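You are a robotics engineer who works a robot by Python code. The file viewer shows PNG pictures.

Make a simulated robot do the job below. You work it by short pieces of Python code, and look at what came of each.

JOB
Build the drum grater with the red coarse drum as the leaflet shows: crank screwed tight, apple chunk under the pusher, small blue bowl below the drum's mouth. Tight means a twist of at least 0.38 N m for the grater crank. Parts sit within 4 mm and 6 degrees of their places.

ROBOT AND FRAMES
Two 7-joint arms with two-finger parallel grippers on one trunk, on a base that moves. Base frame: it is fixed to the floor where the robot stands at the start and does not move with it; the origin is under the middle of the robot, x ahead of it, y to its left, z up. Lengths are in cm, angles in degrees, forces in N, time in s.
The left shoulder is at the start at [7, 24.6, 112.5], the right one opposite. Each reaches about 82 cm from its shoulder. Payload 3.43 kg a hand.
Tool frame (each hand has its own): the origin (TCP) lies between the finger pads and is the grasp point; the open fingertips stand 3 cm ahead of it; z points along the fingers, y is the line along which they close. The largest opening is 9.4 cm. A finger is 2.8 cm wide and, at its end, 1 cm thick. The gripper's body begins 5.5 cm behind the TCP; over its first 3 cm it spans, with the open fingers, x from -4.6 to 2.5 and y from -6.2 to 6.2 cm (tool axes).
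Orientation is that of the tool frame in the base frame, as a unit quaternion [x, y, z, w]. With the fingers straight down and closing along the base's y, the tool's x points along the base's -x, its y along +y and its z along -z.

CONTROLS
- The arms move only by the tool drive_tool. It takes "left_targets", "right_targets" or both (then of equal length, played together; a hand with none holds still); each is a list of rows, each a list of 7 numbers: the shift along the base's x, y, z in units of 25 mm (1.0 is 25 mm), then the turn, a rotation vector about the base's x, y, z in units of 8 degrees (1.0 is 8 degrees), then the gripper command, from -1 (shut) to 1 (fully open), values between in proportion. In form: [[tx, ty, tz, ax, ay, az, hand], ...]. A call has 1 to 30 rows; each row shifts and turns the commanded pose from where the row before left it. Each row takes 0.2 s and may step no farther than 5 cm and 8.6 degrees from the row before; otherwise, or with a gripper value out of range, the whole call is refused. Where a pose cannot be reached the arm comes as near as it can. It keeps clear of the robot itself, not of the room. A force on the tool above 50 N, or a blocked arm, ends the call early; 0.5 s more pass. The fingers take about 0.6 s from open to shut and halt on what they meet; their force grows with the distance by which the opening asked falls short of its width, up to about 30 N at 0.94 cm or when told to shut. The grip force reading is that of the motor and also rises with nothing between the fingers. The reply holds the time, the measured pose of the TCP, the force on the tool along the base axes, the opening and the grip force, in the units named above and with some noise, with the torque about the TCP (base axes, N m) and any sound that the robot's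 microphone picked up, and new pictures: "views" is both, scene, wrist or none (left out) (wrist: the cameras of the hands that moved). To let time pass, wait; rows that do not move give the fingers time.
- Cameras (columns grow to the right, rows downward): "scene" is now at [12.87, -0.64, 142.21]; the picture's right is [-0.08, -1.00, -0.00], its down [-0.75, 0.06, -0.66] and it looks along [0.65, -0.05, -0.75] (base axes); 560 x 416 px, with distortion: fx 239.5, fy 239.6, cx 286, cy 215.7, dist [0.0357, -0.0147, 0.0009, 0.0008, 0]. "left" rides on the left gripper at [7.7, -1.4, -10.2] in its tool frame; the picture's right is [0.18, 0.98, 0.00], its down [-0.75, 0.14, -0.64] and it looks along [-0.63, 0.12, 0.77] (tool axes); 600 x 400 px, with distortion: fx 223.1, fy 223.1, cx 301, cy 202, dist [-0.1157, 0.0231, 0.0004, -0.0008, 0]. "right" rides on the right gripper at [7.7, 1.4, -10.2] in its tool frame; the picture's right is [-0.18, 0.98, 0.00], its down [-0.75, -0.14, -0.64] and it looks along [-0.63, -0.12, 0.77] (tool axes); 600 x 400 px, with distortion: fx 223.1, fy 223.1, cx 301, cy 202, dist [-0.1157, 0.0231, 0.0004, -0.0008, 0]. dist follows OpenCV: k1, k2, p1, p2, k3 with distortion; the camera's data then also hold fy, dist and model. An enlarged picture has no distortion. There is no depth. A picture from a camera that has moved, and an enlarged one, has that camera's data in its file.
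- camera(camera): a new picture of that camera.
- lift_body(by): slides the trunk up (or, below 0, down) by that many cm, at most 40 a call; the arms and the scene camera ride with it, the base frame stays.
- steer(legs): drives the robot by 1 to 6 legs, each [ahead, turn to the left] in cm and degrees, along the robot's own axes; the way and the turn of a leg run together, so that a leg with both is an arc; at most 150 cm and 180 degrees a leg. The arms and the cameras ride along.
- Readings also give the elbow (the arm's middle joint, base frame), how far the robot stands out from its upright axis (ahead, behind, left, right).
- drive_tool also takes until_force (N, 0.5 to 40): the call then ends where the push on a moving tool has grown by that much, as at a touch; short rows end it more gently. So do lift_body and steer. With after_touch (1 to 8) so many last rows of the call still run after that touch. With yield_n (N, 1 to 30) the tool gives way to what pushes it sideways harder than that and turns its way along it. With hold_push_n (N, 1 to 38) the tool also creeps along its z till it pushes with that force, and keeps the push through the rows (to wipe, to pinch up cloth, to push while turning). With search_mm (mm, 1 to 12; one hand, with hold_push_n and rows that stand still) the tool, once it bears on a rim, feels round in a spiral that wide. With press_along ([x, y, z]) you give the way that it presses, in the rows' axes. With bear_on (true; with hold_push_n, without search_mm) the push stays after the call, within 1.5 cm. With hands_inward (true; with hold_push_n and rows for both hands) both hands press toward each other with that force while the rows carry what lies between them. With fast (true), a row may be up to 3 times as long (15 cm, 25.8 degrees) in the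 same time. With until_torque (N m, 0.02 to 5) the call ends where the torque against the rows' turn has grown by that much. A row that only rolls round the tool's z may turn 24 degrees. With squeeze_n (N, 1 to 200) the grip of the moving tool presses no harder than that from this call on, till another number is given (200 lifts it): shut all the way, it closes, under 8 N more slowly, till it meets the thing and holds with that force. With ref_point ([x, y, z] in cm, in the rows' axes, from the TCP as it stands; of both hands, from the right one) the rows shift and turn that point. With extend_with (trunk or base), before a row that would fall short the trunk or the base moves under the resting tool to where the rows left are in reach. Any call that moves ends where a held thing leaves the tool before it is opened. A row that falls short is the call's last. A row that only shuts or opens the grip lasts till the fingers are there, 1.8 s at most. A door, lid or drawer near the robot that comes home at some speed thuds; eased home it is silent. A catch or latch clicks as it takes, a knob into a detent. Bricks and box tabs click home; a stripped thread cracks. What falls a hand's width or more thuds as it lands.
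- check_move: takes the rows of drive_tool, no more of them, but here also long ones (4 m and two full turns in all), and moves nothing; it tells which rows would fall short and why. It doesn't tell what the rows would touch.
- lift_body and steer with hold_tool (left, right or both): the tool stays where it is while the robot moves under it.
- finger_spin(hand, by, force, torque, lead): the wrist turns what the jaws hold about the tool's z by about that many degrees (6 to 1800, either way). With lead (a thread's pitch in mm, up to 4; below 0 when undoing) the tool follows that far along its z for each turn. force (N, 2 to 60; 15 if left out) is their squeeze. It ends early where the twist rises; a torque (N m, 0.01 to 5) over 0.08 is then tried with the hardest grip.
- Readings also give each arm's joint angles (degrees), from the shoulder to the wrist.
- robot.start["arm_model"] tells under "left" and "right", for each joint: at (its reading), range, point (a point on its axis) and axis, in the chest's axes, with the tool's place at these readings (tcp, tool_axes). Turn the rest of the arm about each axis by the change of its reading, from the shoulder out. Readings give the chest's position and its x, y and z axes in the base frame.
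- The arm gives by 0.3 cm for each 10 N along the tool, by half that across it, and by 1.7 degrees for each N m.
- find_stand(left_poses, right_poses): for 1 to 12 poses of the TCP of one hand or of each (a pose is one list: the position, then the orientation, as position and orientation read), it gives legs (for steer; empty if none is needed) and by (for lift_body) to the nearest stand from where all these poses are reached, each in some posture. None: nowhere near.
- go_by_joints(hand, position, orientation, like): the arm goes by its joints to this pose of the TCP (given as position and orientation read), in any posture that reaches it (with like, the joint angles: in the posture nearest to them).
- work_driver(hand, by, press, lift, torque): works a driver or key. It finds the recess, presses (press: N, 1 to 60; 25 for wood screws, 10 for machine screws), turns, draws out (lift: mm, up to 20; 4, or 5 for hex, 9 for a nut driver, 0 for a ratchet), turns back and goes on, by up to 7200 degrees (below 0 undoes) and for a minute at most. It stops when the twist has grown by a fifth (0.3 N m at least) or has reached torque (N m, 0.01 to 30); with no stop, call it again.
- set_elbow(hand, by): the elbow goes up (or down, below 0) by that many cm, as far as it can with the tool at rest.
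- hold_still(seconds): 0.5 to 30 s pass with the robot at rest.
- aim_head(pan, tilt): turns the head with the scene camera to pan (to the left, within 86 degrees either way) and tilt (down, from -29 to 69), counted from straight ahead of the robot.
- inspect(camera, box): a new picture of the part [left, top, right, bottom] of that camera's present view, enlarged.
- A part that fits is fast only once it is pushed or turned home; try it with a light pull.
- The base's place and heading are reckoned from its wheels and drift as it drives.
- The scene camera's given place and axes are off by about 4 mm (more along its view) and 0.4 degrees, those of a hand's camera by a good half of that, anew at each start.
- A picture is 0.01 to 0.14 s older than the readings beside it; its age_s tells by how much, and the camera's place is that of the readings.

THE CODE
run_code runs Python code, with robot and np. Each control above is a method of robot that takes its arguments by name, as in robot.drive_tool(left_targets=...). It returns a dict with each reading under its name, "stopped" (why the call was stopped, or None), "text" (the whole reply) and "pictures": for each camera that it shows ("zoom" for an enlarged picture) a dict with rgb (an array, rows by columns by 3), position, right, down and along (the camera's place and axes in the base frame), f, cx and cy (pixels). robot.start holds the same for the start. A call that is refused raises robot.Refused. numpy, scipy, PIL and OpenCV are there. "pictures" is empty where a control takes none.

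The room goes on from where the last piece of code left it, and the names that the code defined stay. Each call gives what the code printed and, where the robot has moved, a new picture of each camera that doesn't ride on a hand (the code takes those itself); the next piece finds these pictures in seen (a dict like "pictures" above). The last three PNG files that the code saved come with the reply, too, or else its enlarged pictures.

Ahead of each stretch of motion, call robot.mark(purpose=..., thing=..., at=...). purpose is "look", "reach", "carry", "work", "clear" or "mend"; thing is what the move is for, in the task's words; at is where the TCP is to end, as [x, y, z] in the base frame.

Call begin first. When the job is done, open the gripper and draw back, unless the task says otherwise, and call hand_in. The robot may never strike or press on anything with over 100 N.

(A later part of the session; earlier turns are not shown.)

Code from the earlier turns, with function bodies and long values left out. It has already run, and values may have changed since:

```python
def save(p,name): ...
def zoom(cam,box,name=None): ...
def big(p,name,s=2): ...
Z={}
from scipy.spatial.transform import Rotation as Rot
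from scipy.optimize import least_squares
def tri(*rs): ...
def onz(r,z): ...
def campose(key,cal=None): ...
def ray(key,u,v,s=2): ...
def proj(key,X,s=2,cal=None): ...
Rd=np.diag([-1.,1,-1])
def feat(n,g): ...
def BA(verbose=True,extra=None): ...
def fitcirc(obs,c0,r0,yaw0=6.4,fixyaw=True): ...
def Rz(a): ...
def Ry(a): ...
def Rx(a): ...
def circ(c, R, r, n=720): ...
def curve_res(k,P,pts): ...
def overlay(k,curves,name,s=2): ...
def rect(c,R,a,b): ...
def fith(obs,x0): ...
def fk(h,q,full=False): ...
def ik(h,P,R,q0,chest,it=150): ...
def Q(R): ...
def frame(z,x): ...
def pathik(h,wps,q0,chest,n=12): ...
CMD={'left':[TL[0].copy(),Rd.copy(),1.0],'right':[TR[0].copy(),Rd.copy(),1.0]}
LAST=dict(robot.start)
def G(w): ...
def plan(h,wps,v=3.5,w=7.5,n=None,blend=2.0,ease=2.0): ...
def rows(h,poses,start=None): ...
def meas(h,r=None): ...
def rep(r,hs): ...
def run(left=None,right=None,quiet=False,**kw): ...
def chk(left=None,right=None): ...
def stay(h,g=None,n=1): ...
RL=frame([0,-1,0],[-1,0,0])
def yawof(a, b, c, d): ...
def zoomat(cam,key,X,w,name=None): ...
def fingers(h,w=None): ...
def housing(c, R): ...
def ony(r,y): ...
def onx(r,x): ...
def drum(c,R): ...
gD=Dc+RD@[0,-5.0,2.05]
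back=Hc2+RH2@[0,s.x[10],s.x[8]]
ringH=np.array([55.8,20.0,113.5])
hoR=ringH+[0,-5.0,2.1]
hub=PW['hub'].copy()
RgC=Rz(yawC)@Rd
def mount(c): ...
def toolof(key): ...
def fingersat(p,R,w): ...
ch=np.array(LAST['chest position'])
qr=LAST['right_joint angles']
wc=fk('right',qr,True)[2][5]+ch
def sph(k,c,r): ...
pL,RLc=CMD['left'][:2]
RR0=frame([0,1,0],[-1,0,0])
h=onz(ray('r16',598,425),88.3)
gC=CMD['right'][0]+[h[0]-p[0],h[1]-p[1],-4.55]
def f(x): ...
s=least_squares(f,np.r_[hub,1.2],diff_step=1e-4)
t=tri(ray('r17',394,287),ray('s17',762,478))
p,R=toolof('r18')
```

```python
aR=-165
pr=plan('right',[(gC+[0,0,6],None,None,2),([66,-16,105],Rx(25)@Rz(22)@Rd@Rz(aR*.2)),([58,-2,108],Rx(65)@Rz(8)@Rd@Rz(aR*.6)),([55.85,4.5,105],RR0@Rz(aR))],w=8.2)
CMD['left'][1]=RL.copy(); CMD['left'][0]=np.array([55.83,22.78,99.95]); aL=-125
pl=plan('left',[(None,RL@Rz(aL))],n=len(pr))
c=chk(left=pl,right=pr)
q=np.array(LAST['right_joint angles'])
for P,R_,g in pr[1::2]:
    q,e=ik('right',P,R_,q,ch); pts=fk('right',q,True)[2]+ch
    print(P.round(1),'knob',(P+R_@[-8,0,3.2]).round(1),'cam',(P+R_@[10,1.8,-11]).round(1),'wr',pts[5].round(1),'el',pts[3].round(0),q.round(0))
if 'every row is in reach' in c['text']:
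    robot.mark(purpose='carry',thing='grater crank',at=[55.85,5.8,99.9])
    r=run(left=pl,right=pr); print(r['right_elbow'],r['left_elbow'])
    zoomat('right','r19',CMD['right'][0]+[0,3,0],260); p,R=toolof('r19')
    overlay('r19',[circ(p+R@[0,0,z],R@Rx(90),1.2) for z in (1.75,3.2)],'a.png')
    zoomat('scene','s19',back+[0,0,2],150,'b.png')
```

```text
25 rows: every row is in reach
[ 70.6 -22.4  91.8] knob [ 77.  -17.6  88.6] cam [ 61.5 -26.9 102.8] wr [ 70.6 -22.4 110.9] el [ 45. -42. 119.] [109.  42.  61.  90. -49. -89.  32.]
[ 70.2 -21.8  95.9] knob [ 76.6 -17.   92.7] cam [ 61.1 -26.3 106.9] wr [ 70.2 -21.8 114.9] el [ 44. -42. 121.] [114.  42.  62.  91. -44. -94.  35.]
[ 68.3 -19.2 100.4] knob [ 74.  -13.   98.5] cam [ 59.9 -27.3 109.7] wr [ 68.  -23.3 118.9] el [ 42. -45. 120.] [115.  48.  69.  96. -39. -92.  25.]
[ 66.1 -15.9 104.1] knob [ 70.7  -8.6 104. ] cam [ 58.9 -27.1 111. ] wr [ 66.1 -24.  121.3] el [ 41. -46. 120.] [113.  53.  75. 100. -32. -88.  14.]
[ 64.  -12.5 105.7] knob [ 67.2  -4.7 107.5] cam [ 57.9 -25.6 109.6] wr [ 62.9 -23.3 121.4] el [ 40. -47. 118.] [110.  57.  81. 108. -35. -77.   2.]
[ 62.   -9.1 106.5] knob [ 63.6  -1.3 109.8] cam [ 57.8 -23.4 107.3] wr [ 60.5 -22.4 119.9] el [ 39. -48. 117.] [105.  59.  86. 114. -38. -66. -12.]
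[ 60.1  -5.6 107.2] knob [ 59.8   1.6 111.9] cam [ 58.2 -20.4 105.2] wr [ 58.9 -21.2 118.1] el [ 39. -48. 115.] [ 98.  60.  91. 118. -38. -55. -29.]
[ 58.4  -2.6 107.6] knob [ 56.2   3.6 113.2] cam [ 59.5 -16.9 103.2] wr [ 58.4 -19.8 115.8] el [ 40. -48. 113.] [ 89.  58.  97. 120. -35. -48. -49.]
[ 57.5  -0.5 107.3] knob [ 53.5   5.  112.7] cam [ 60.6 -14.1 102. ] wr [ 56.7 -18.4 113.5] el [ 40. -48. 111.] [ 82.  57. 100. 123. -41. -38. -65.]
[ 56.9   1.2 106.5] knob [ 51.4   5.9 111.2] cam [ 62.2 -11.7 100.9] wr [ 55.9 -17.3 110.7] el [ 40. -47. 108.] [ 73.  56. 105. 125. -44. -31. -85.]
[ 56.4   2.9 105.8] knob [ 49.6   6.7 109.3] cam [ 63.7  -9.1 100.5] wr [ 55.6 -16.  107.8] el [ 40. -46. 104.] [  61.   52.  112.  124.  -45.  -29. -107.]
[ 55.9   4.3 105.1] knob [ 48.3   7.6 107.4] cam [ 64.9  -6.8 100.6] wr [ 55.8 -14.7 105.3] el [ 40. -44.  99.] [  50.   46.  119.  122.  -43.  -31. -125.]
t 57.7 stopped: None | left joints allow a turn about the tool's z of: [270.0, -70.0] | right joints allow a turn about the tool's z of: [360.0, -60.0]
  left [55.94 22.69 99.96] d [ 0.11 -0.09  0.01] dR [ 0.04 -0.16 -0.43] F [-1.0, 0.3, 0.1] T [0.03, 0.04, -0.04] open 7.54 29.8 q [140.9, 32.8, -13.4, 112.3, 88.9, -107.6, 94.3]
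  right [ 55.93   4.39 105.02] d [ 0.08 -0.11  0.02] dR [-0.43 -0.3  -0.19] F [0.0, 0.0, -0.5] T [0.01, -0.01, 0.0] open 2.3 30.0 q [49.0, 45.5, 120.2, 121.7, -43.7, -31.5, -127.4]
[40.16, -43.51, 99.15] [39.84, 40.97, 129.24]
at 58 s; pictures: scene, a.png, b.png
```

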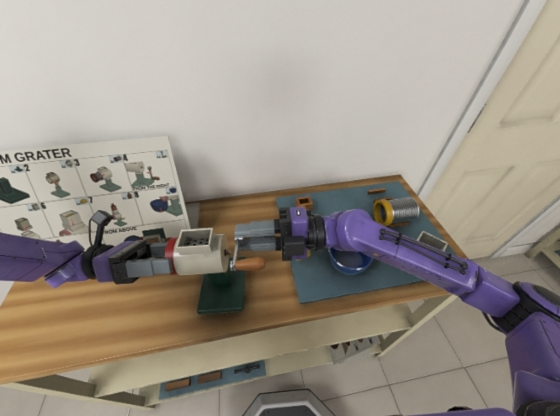

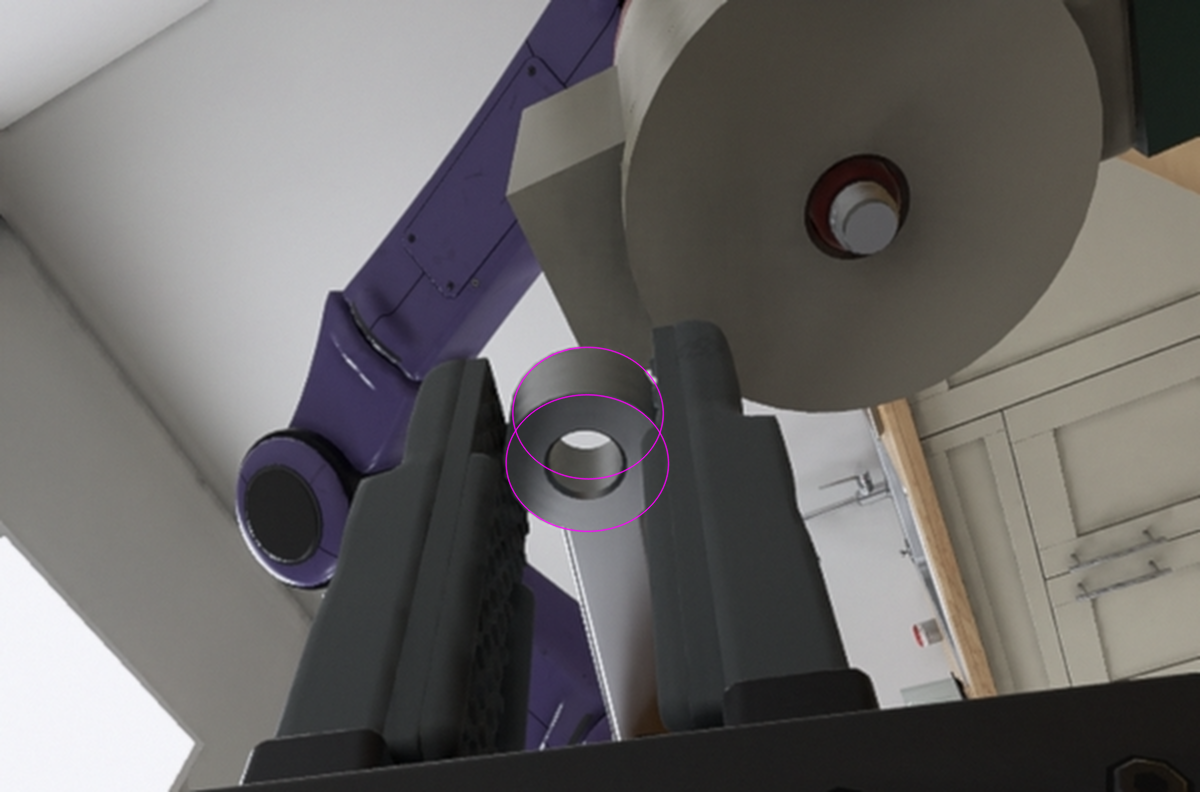

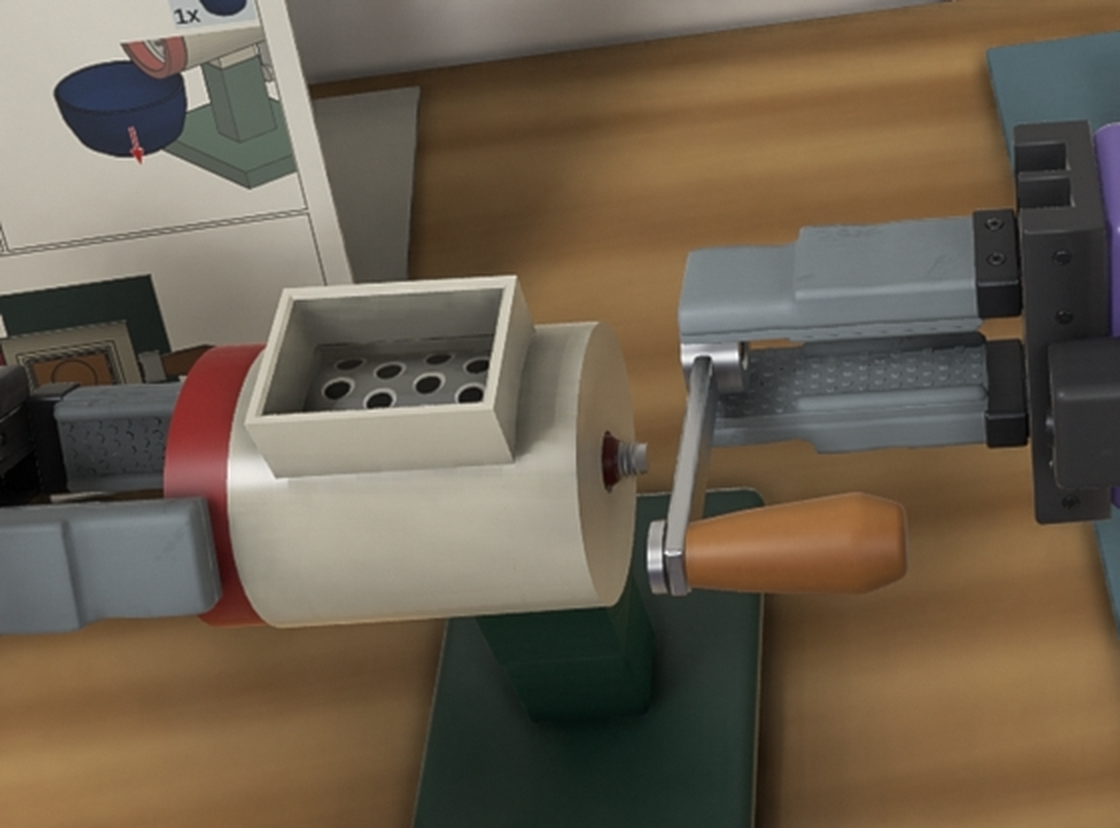

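```python
tip=tri(ray('r19',871,227),ray('s19',645,458)); print('stud tip',tip); p,R=toolof('r19'); print(p,CMD['right'][0])
r=robot.set_elbow(hand='right',by=12); LAST.update(r); rep(r,['right']); print(r['right_elbow'])
tg=CMD['right'][0]+(tip[0]-p)+[0,-3.2-0.6,0]; print(tg)
if r['right_elbow'][2]>106:
    pr=plan('right',[(tg+[0,-0.6,0.5],),(tg,None,None,0.6)],v=1.5)
    r=run(right=pr); print(r['right_elbow']); rep(r,['left'])
    zoomat('right','r20',CMD['right'][0]+[0,3.5,0],110); p,R=toolof('r20')
    overlay('r20',[circ(p+R@[0,0,z],R@Rx(90),rr) for z,rr in ((1.75,1.2),(3.2,1.2),(3.8,.4))]+[np.array([p+R@[0,0,1.75],p+R@[0,0,6]])],'a.png')
    zoomat('scene','s20',back+[0,-1.5,0],50,'b.png')
    zoomat('left','l20',back+[0,-1.5,0],150,'c.png')
```

```text
stud tip (array([56.02,  9.66, 99.99]), array([0.03, 0.03]))
[ 55.9    4.46 105.15] [ 55.85   4.5  105.  ]
t 59.2 stopped: None | right hand out of reach, approached as far as the arm can: row 1
  right [ 55.97   4.34 104.99] d [ 0.12 -0.16 -0.01] dR [-0.43 -0.3  -0.19] F [0.3, 0.7, -0.7] T [0.01, -0.04, 0.01] open 2.3 29.9 q [78.0, 50.8, 89.8, 121.6, 4.7, -22.1, -171.0]
[42.26, -45.46, 108.31]
[55.97  5.9  99.84]
t 60.8 stopped: None | right joints allow a turn about the tool's z of: [360.0, -60.0]
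  right [ 56.1    5.71 100.  ] d [ 0.13 -0.19  0.16] dR [-0.27 -0.3  -0.21] F [0.6, 0.4, -0.9] T [0.03, -0.02, -0.01] open 2.3 30.5 q [63.3, 46.6, 97.2, 117.3, -9.8, -23.2, -166.2]
[42.12, -43.77, 102.7]
t 60.8 stopped: None | right joints allow a turn about the tool's z of: [360.0, -60.0]
  left [55.93 22.72 99.96] d [ 0.1  -0.06  0.01] dR [ 0.15 -0.27 -0.47] F [-1.1, -0.2, -0.2] T [0.04, 0.0, -0.08] open 7.54 29.9 q [141.1, 32.8, -13.5, 112.3, 88.8, -107.7, 94.4]
at 61 s; pictures: scene, a.png, b.png, c.png
```

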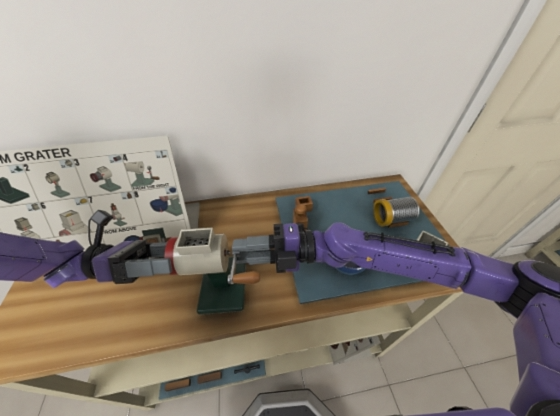

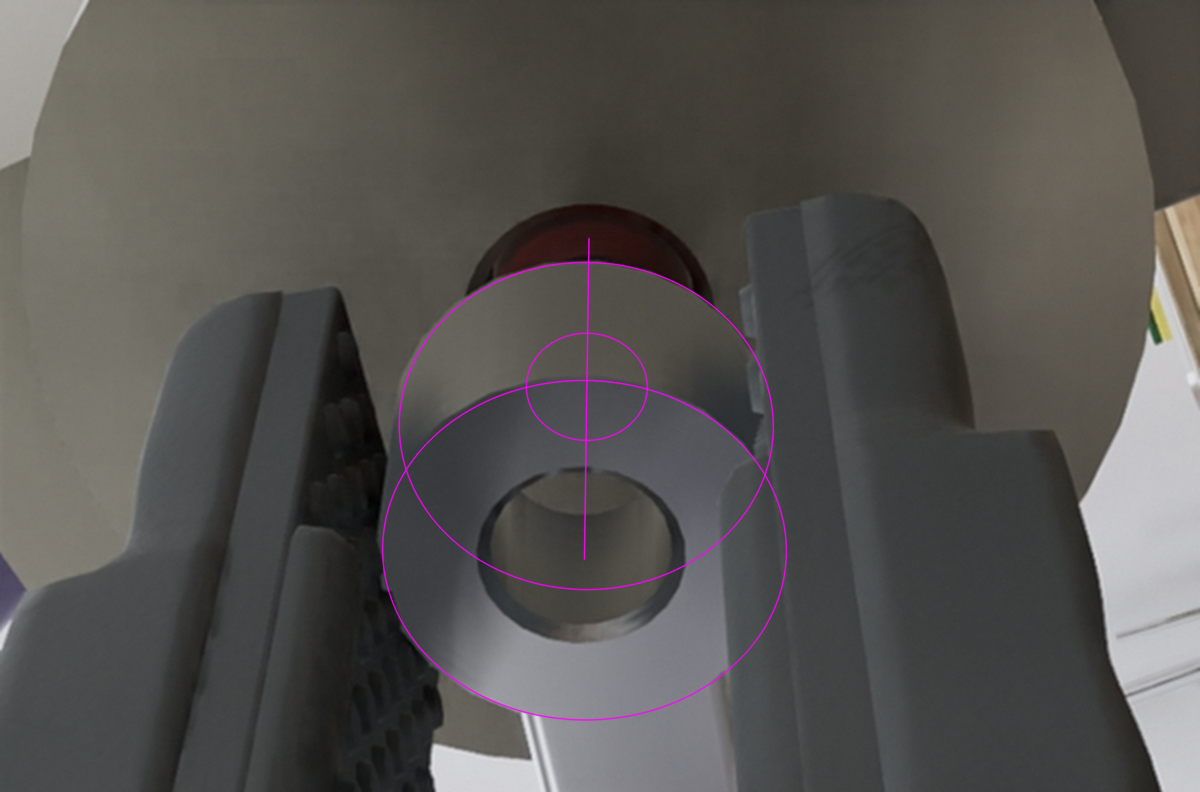

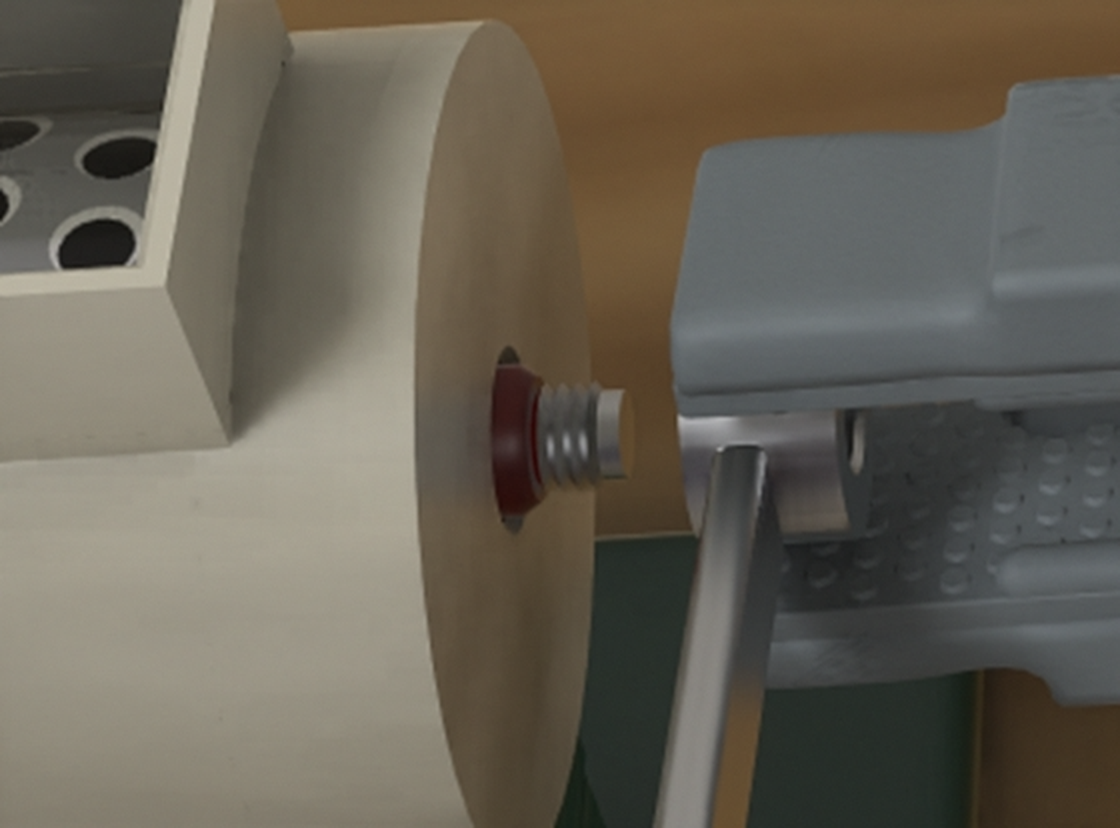

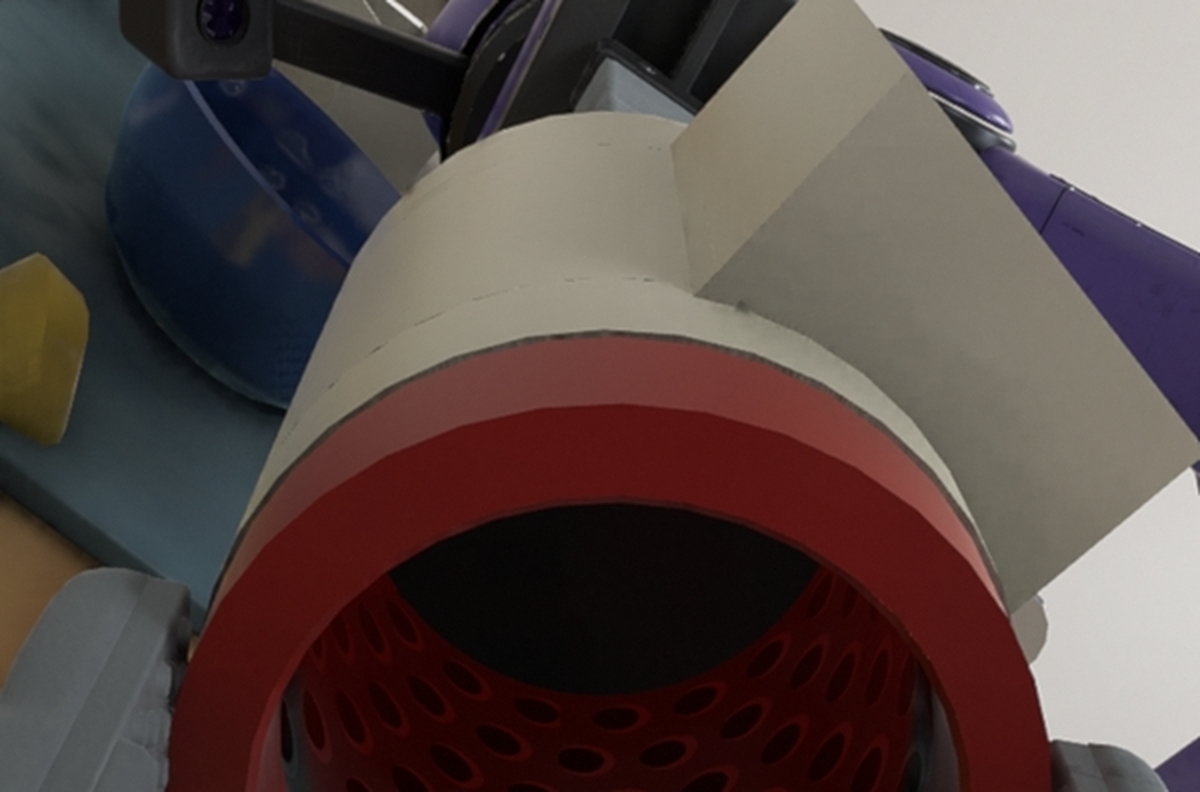

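```python
I3=np.eye(3)
def f(x):
    return curve_res('r20',circ(x[:3],I3,x[3]),[(477,553),(581,466),(686,553),(581,643)])+curve_res('s20',circ(x[:3],I3,x[3]),[(857,475),(846,430)])+curve_res('s20',circ(x[:3],I3,1.2),[(858,537),(838,430)])+curve_res('r20',circ(x[:3],I3,1.2),[(380,550),(581,378)])
s=least_squares(f,[56,7.6,100,.6],diff_step=1e-4); hb=s.x[:3]; print(s.x,s.fun)
def f(x):
    return curve_res('r20',circ(x[:3],I3,x[3]),[(468,285),(510,230),(590,204),(670,230),(711,290)])+curve_res('s20',circ(x[:3],I3,x[3]),[(508,346),(490,440),(514,533)])
s=least_squares(f,[56,10.7,100,.85],diff_step=1e-4); hl=s.x[:3]; print(s.x,s.fun)
print('offset',hl-hb, 'tip proj',proj('s20',[hl+[0,-1.05,0]]), toolof('r20')[0])
```

```text
[56.15  7.5  99.87  0.62] [ 0.51  0.88 -1.72 -1.06  1.99  0.09  1.6  -1.77 -0.25 -0.48]
[56.02 10.7  99.89  0.88] [ 1.24 -0.16  0.04  0.39 -0.18 -1.76 -1.11  0.04]
offset [-0.13  3.2   0.01] tip proj [[622.69 431.53]] [56.11  5.81 99.9 ]
at 61 s; pictures: none, as the robot has not moved
```

```python
p=CMD['right'][0]+[-0.13,0,0.0]; axR=p.copy(); RRs=CMD['right'][1].copy()
robot.mark(purpose='carry',thing='grater crank (onto the stud)',at=(p+[0,1.1,0]).tolist())
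pr=plan('right',[(p+[0,0.3,0],),(p+[0,1.7,0],)],v=0.15,ease=1)
r=run(right=pr,until_force=4); rep(r,['left'])
zoomat('scene','s21',back+[0,-1.5,0],50,'b.png')
```

```text
t 63.0 stopped: stopped in row 9 (right hand): the force on the tool changed by as much as was asked; the commanded pose now lies on the row's line, as far along as the tool got | right joints allow a turn about the tool's z of: [360.0, -60.0] | stopped in row 9 (right hand): the force on the tool changed by as much as was asked; the commanded pose now lies on the row's line, as far along as the tool got
  right [55.88  6.51 99.87] d [0. 0. 0.] dR [0. 0. 0.] F [-0.6, -0.1, 0.1] T [0.01, -0.02, -0.04] open 2.3 30.1 q [56.7, 44.5, 103.4, 117.1, -22.7, -23.4, -156.0]
t 63.0 stopped: stopped in row 9 (right hand): the force on the tool changed by as much as was asked; the commanded pose now lies on the row's line, as far along as the tool got | right joints allow a turn about the tool's z of: [360.0, -60.0] | stopped in row 9 (right hand): the force on the tool changed by as much as was asked; the commanded pose now lies on the row's line, as far along as the tool got
  left [55.87 22.98 99.9 ] d [ 0.04  0.2  -0.05] dR [-0.1  -0.2  -0.69] F [-1.1, 1.3, 0.4] T [-0.02, -0.02, -0.06] open 7.54 29.6 q [140.8, 33.0, -13.5, 112.0, 88.7, -107.9, 94.5]
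at 63 s; pictures: scene, b.png
```

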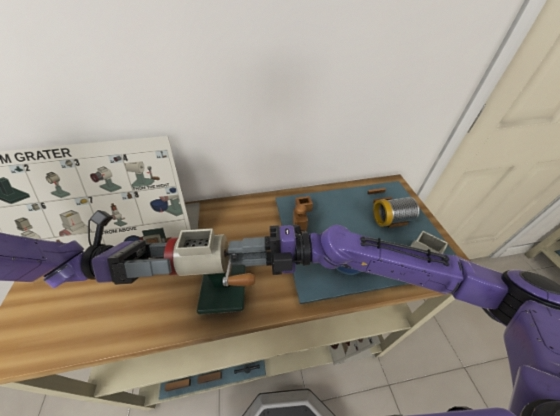

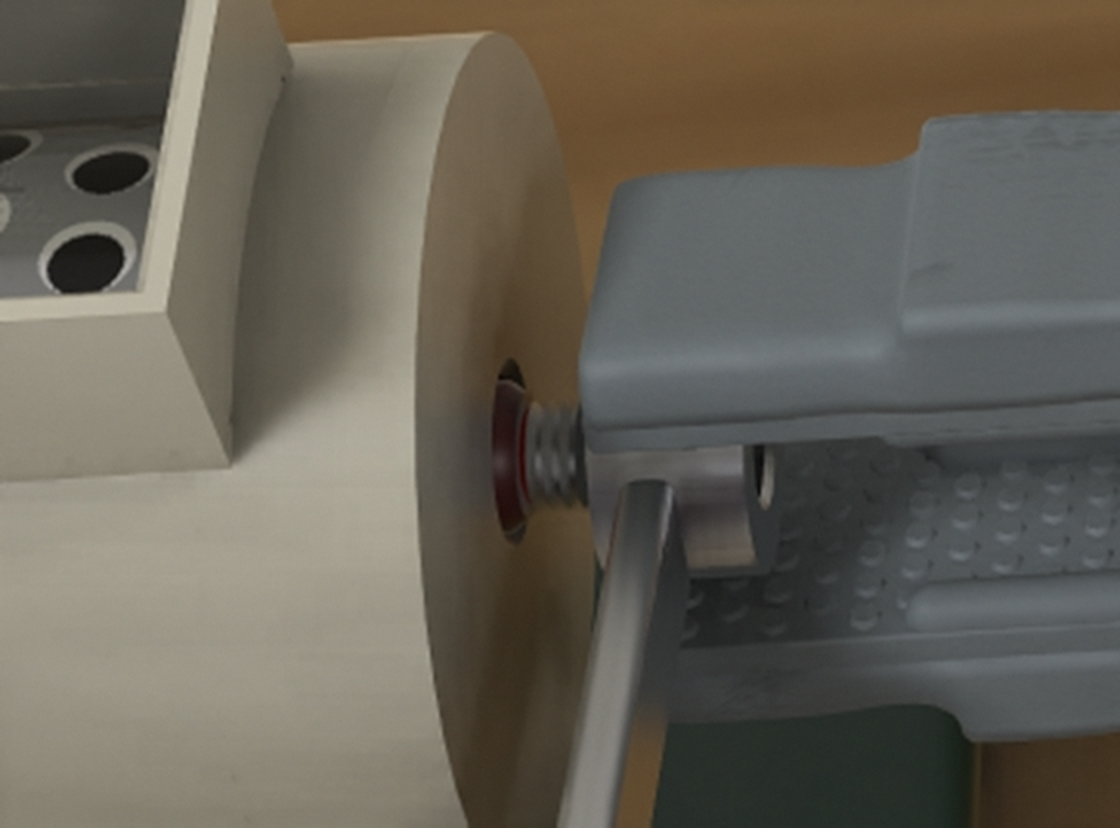

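```python
def roll(h,deg,step=20,g=None):
    n=int(np.ceil(abs(deg)/step)); ax=1 if h=='right' else -1
    return [[0,0,0,0,ax*deg/n/8,0,CMD[h][2] if g is None else g]]*n
def rollang(h):
    R=meas(h)[1]; B=RR0 if h=='right' else RL; x=B.T@R[:,0]; return round(np.degrees(np.arctan2(x[1],x[0])),1)
def raw(**kw):
    r=robot.drive_tool(**kw); LAST.update(r)
    print('t',r['time'],r['stopped'],*[f'| {k}: {r[k]}' for k in r if k not in robot.start and k!='stopped' and not k.startswith('stopped')])
    for h in ('left','right'):
        p,R=meas(h); print(' ',h,p,'z',np.round(R[:,2],3).tolist(),'roll',rollang(h),'F',r[h+'_contact_force'],'T',r[h+'_wrist_torque'],'open',r[h+'_opening'],'q',r[h+'_joint angles'],'el',r[h+'_elbow'])
    return r
robot.mark(purpose='work',thing='grater crank (screw on)',at=[55.9,7.3,99.9])
r=raw(right_targets=[[0,0,0,0,0,0,-1]]*2+roll('right',315),hold_push_n=4,until_torque=0.3)
BOX=None
zoomat('scene','s22',back+[0,-1.5,0],50,'a.png'); zoomat('right','r22',back+[0,-1.5,0],150,'b.png')
```

```text
t 67.1 None | right joints allow a turn about the tool's z of: [80.0, -360.0]
  left [55.95 22.91 99.83] z [-0.009, -1.0, -0.0] roll -124.9 F [0.3, 2.5, 0.6] T [-0.02, 0.05, -0.02] open 7.54 q [140.8, 33.1, -13.5, 111.9, 88.7, -108.0, 94.7] el [39.62, 41.24, 128.97]
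  right [55.88  6.87 99.91] z [0.002, 1.0, 0.002] roll 149.7 F [-0.8, -2.2, 0.5] T [0.18, -0.12, 0.01] open 2.22 q [103.1, 36.5, 54.5, 116.8, 73.0, -36.7, 89.5] el [47.0, -39.96, 116.45]
at 67 s; pictures: scene, a.png, b.png
```

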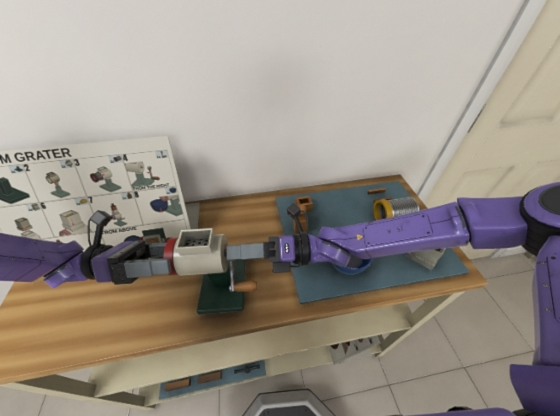

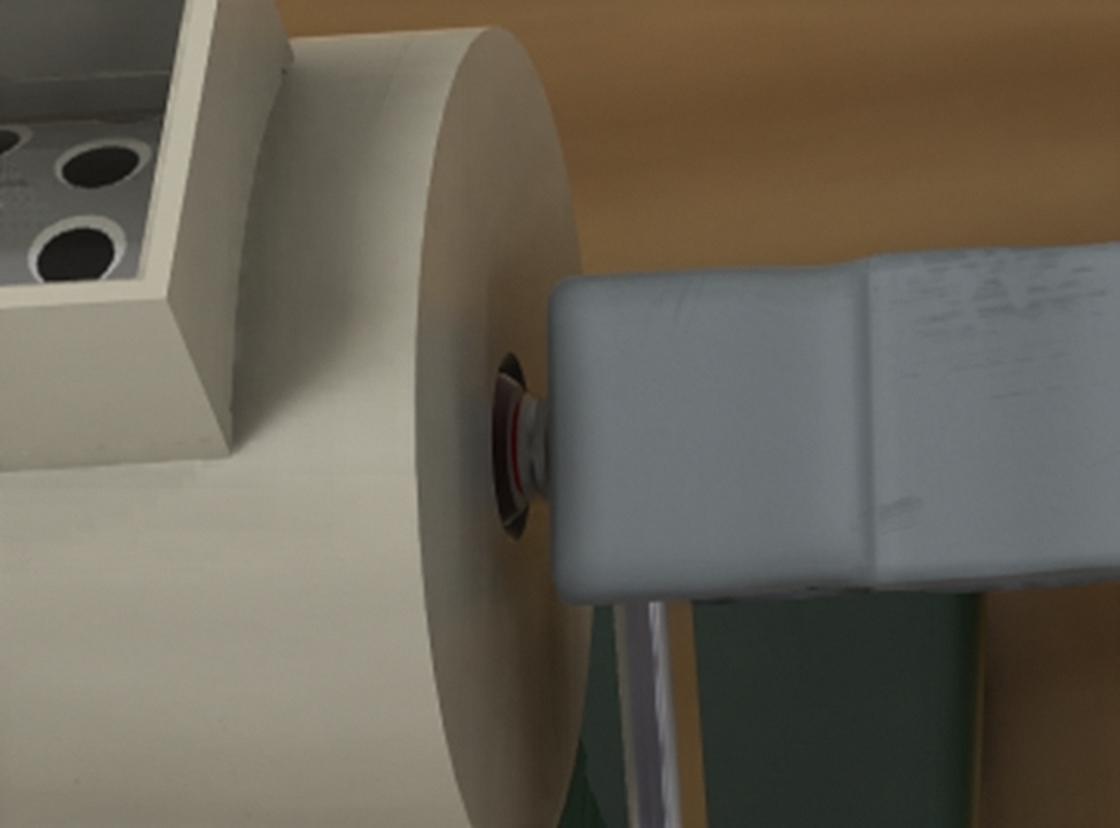

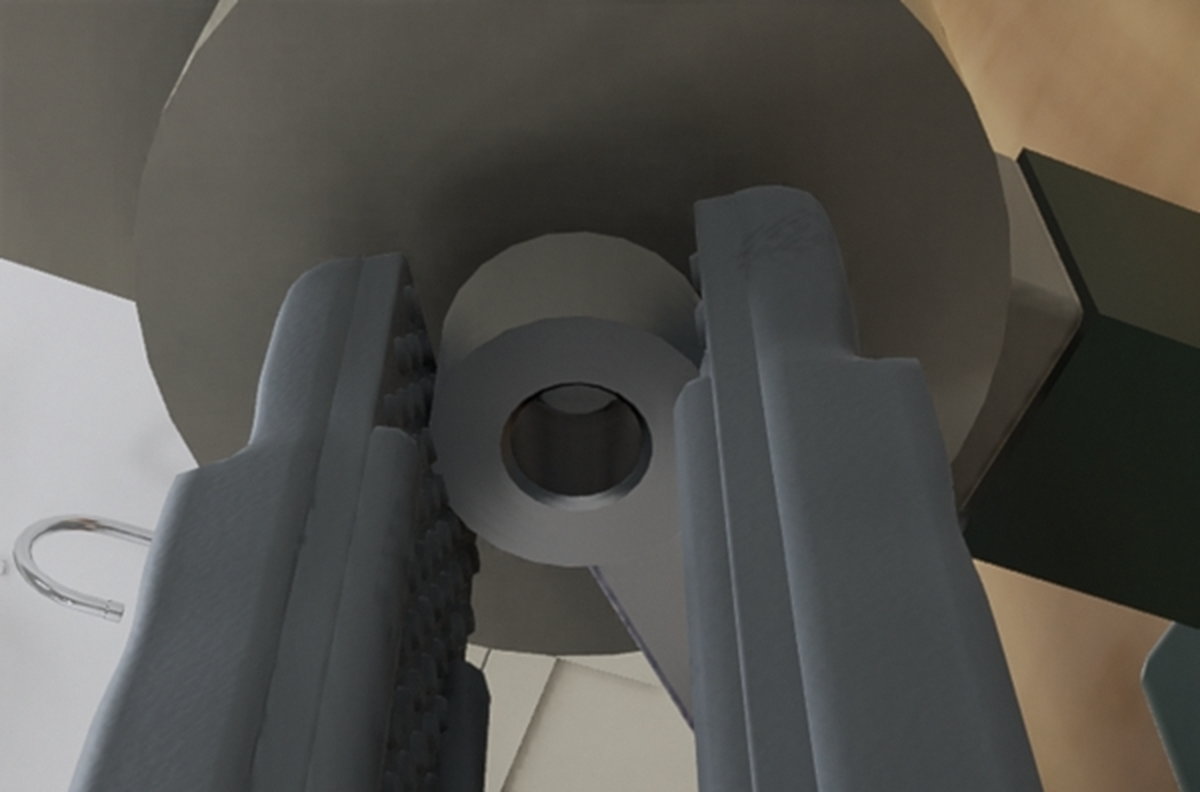

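```python
p,R=toolof('r22')
def f(x):
    c=x[:3]
    return curve_res('r22',circ(c,I3,.62),[(501,445),(577,381),(652,447),(575,510)])+curve_res('r22',circ(c,I3,1.21),[(432,440),(578,317),(570,566),(480,350),(470,528)])+curve_res('r22',circ(c+[0,1.42,0],I3,1.21),[(580,232),(480,265),(660,258)])
s=least_squares(f,[56,8.6,100],diff_step=1e-4); print(s.x,R.T@(s.x-p),s.fun)
hb=s.x
for d in (0.6,0.8,1.0,1.2): print(d,proj('r22',circ(hb+[0,d,0],I3,.4))[:,1].max())
zoomat('scene','s23',back+[-1,0,-2],130)
overlay('s23',[np.array([p+R@Rz(a)@[0,0,2.7],p+R@Rz(a)@[-7.4,0,2.7],p+R@Rz(a)@[-7.4,0,-2.4]]) for a in (0,-20,-40)],'a.png')
zoomat('left','l23',back+[0,3,0],300,'b.png')
```

```text
[ 55.85   8.67 100.04] [ 0.02 -0.02  1.77] [ 0.49  1.2  -0.88  0.02 -2.68 -0.92  0.13 -2.9   1.02  1.24  3.34 -0.77]
0.6 448.8901905939339
0.8 436.27554447656564
1.0 423.9188201841589
1.2 411.8121874766995
at 67 s; pictures: a.png, b.png
```

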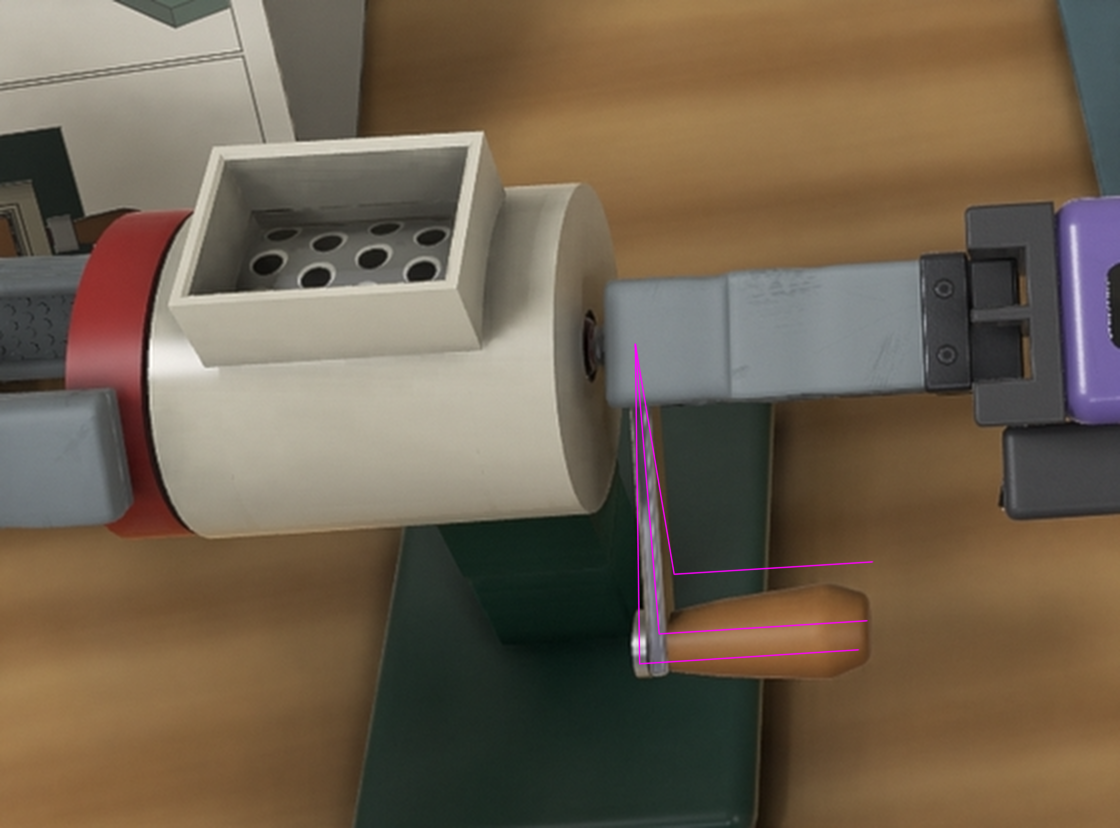

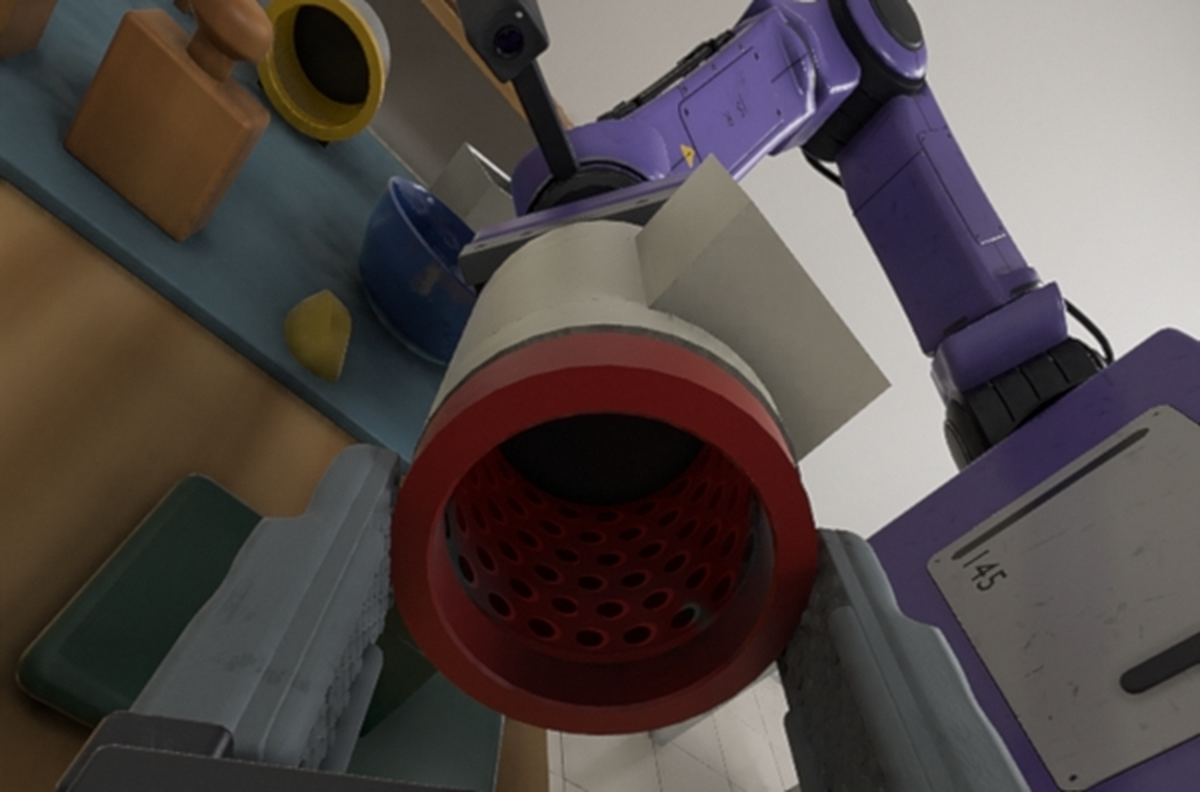

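```python
r=raw(left_targets=roll('left',270),until_torque=0.3)
def depth(key,name):
    zoomat('right',key,meas('right')[0]+[0,2,0],100); p,R=toolof(key)
    overlay(key,[circ(p+R@[0.02,-0.02,1.77],R@Rx(90),.62)]+[[p+R@[-.4+.02,-0.02,1.77+d]] for d in (0.6,0.8,1.0,1.2)],name)
depth('r24','a.png'); zoomat('scene','s24',back+[-1,0,-2],130,'b.png')
```

```text
t 71.4 None | left joints allow a turn about the tool's z of: [20.0, -340.0]
  left [ 55.93  22.76 100.  ] z [-0.009, -1.0, 0.004] roll 145.0 F [-1.7, -1.3, 0.2] T [0.11, 0.08, -0.23] open 7.54 q [146.0, 58.6, -3.0, 112.1, 58.3, -87.2, -168.1] el [33.01, 49.56, 123.38]
  right [ 55.9    6.97 100.01] z [0.003, 1.0, -0.006] roll 149.7 F [0.5, 3.0, -0.2] T [-0.06, -0.05, 0.06] open 2.22 q [103.4, 36.1, 54.5, 116.6, 72.9, -36.2, 89.8] el [46.8, -39.68, 116.64]
at 71 s; pictures: scene, a.png, b.png
```

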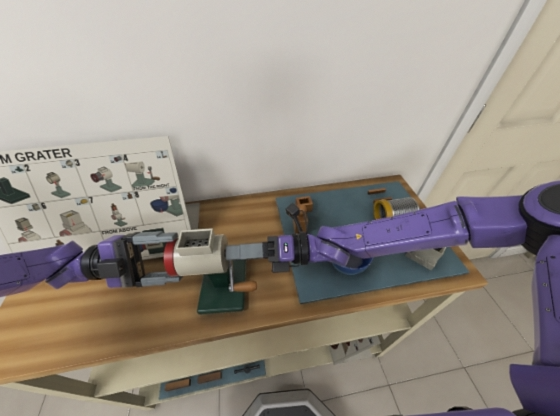

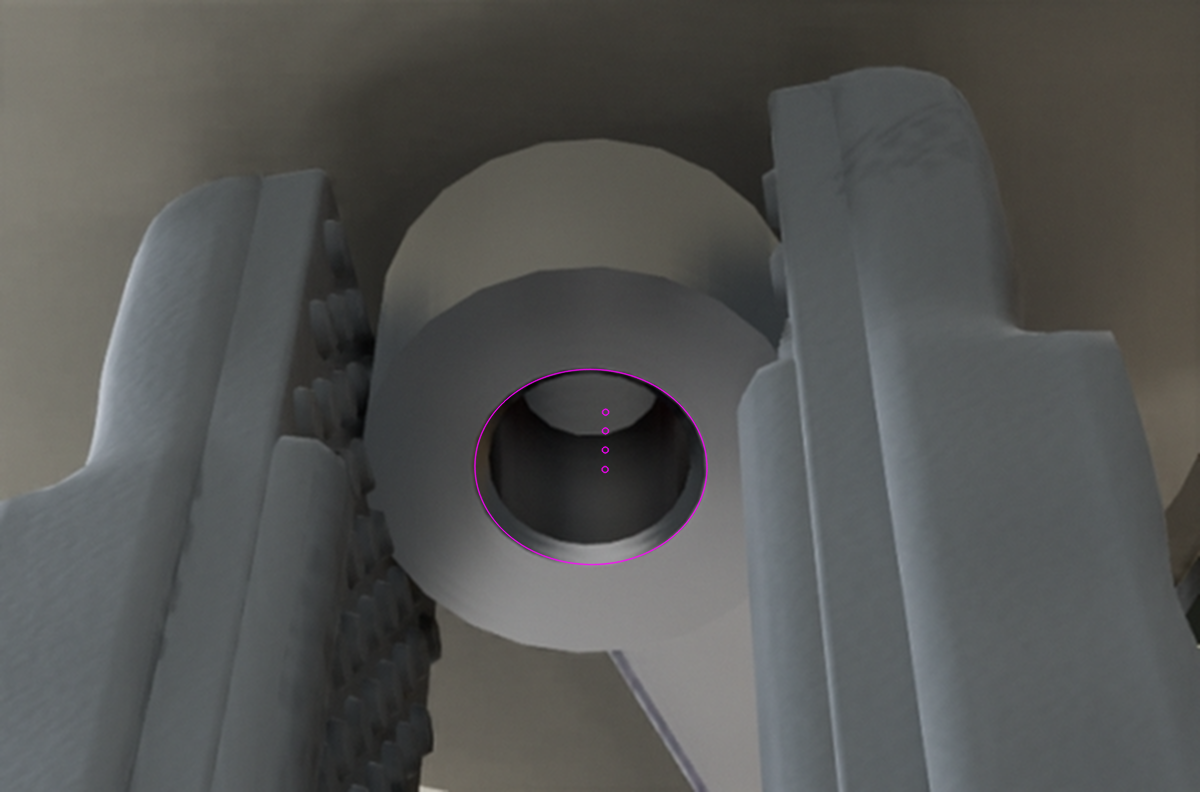

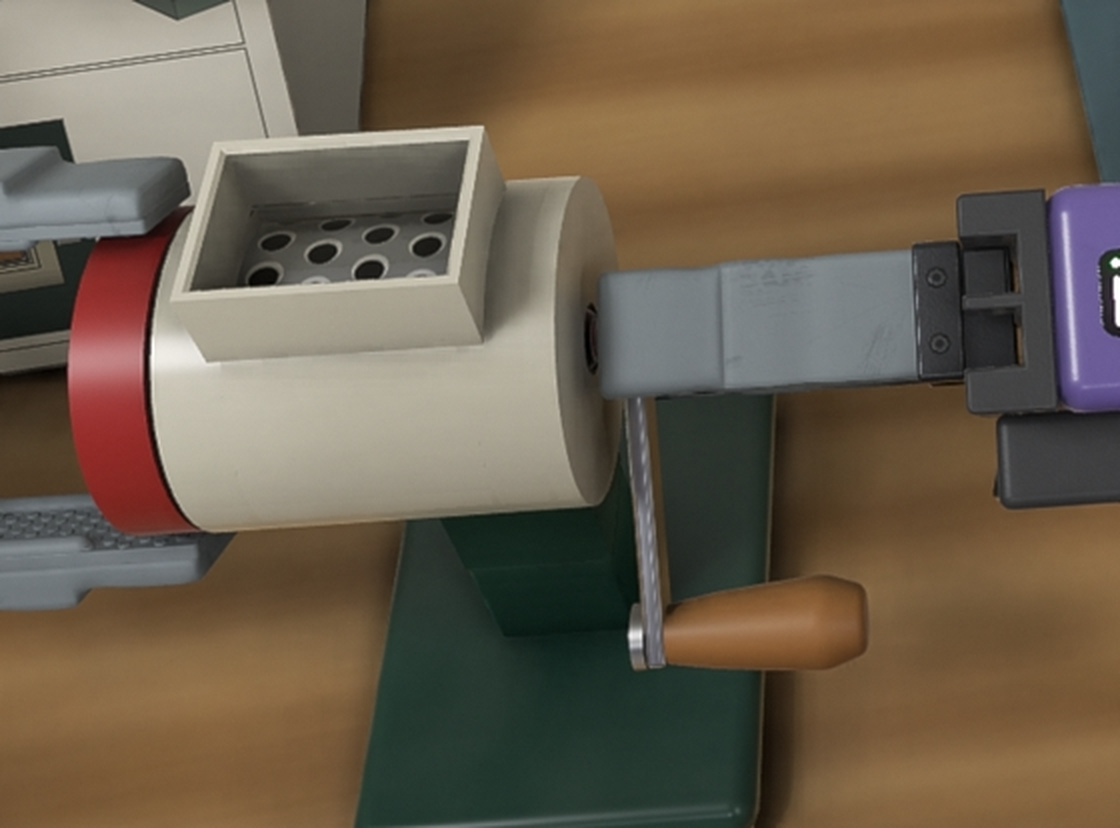

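```python
go=G(8.7)
r=raw(left_targets=[[0,0,0,0,0,0,go]]+roll('left',-335,step=23,g=go)+[[0,0,0,0,0,0,go],[0,0,0,0,0,0,-1]])
if not r['stopped'] and 7.3<r['left_opening']<7.8:
    L=roll('left',260,g=-1)
    r=raw(left_targets=L,right_targets=[[0,0.15/2.5/len(L),0,0,0,0,-1]]*len(L),until_torque=0.25)
depth('r25','a.png'); zoomat('scene','s25',back+[-1,0,-2],130,'b.png')
```

```text
t 76.4 None | left_mean force: [0.06, -0.28, -0.25] | right_mean force: [-0.89, 0.27, -0.16] | left joints allow a turn about the tool's z of: [350.0, -10.0]
  left [55.87 22.86 99.9 ] z [-0.006, -1.0, 0.008] roll 170.2 F [-0.6, 0.4, 0.8] T [-0.03, 0.04, -0.03] open 7.55 q [141.3, 35.8, -12.2, 112.1, 85.7, -105.3, 159.5] el [39.0, 42.15, 128.39]
  right [ 55.84   7.02 100.05] z [0.001, 1.0, -0.003] roll 150.0 F [0.0, 0.4, -0.3] T [0.05, -0.04, 0.07] open 2.22 q [103.4, 36.3, 54.5, 116.8, 73.0, -36.2, 89.8] el [46.97, -39.71, 116.56]
t 79.6 None | left joints allow a turn about the tool's z of: [90.0, -270.0] | right joints allow a turn about the tool's z of: [80.0, -360.0]
  left [55.84 22.85 99.92] z [0.005, -1.0, 0.003] roll 70.3 F [-0.3, -2.5, 0.5] T [-0.13, 0.13, -0.06] open 7.55 q [144.6, 48.0, -7.8, 112.6, 71.0, -93.8, -98.5] el [35.78, 46.43, 126.67]
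  right [ 55.94   7.22 100.01] z [0.002, 1.0, -0.002] roll 149.8 F [0.6, 3.1, -1.6] T [0.09, -0.14, 0.1] open 2.22 q [103.0, 36.0, 54.7, 116.7, 73.2, -36.1, 89.3] el [46.52, -39.33, 116.79]
at 80 s; pictures: scene, a.png, b.png
```

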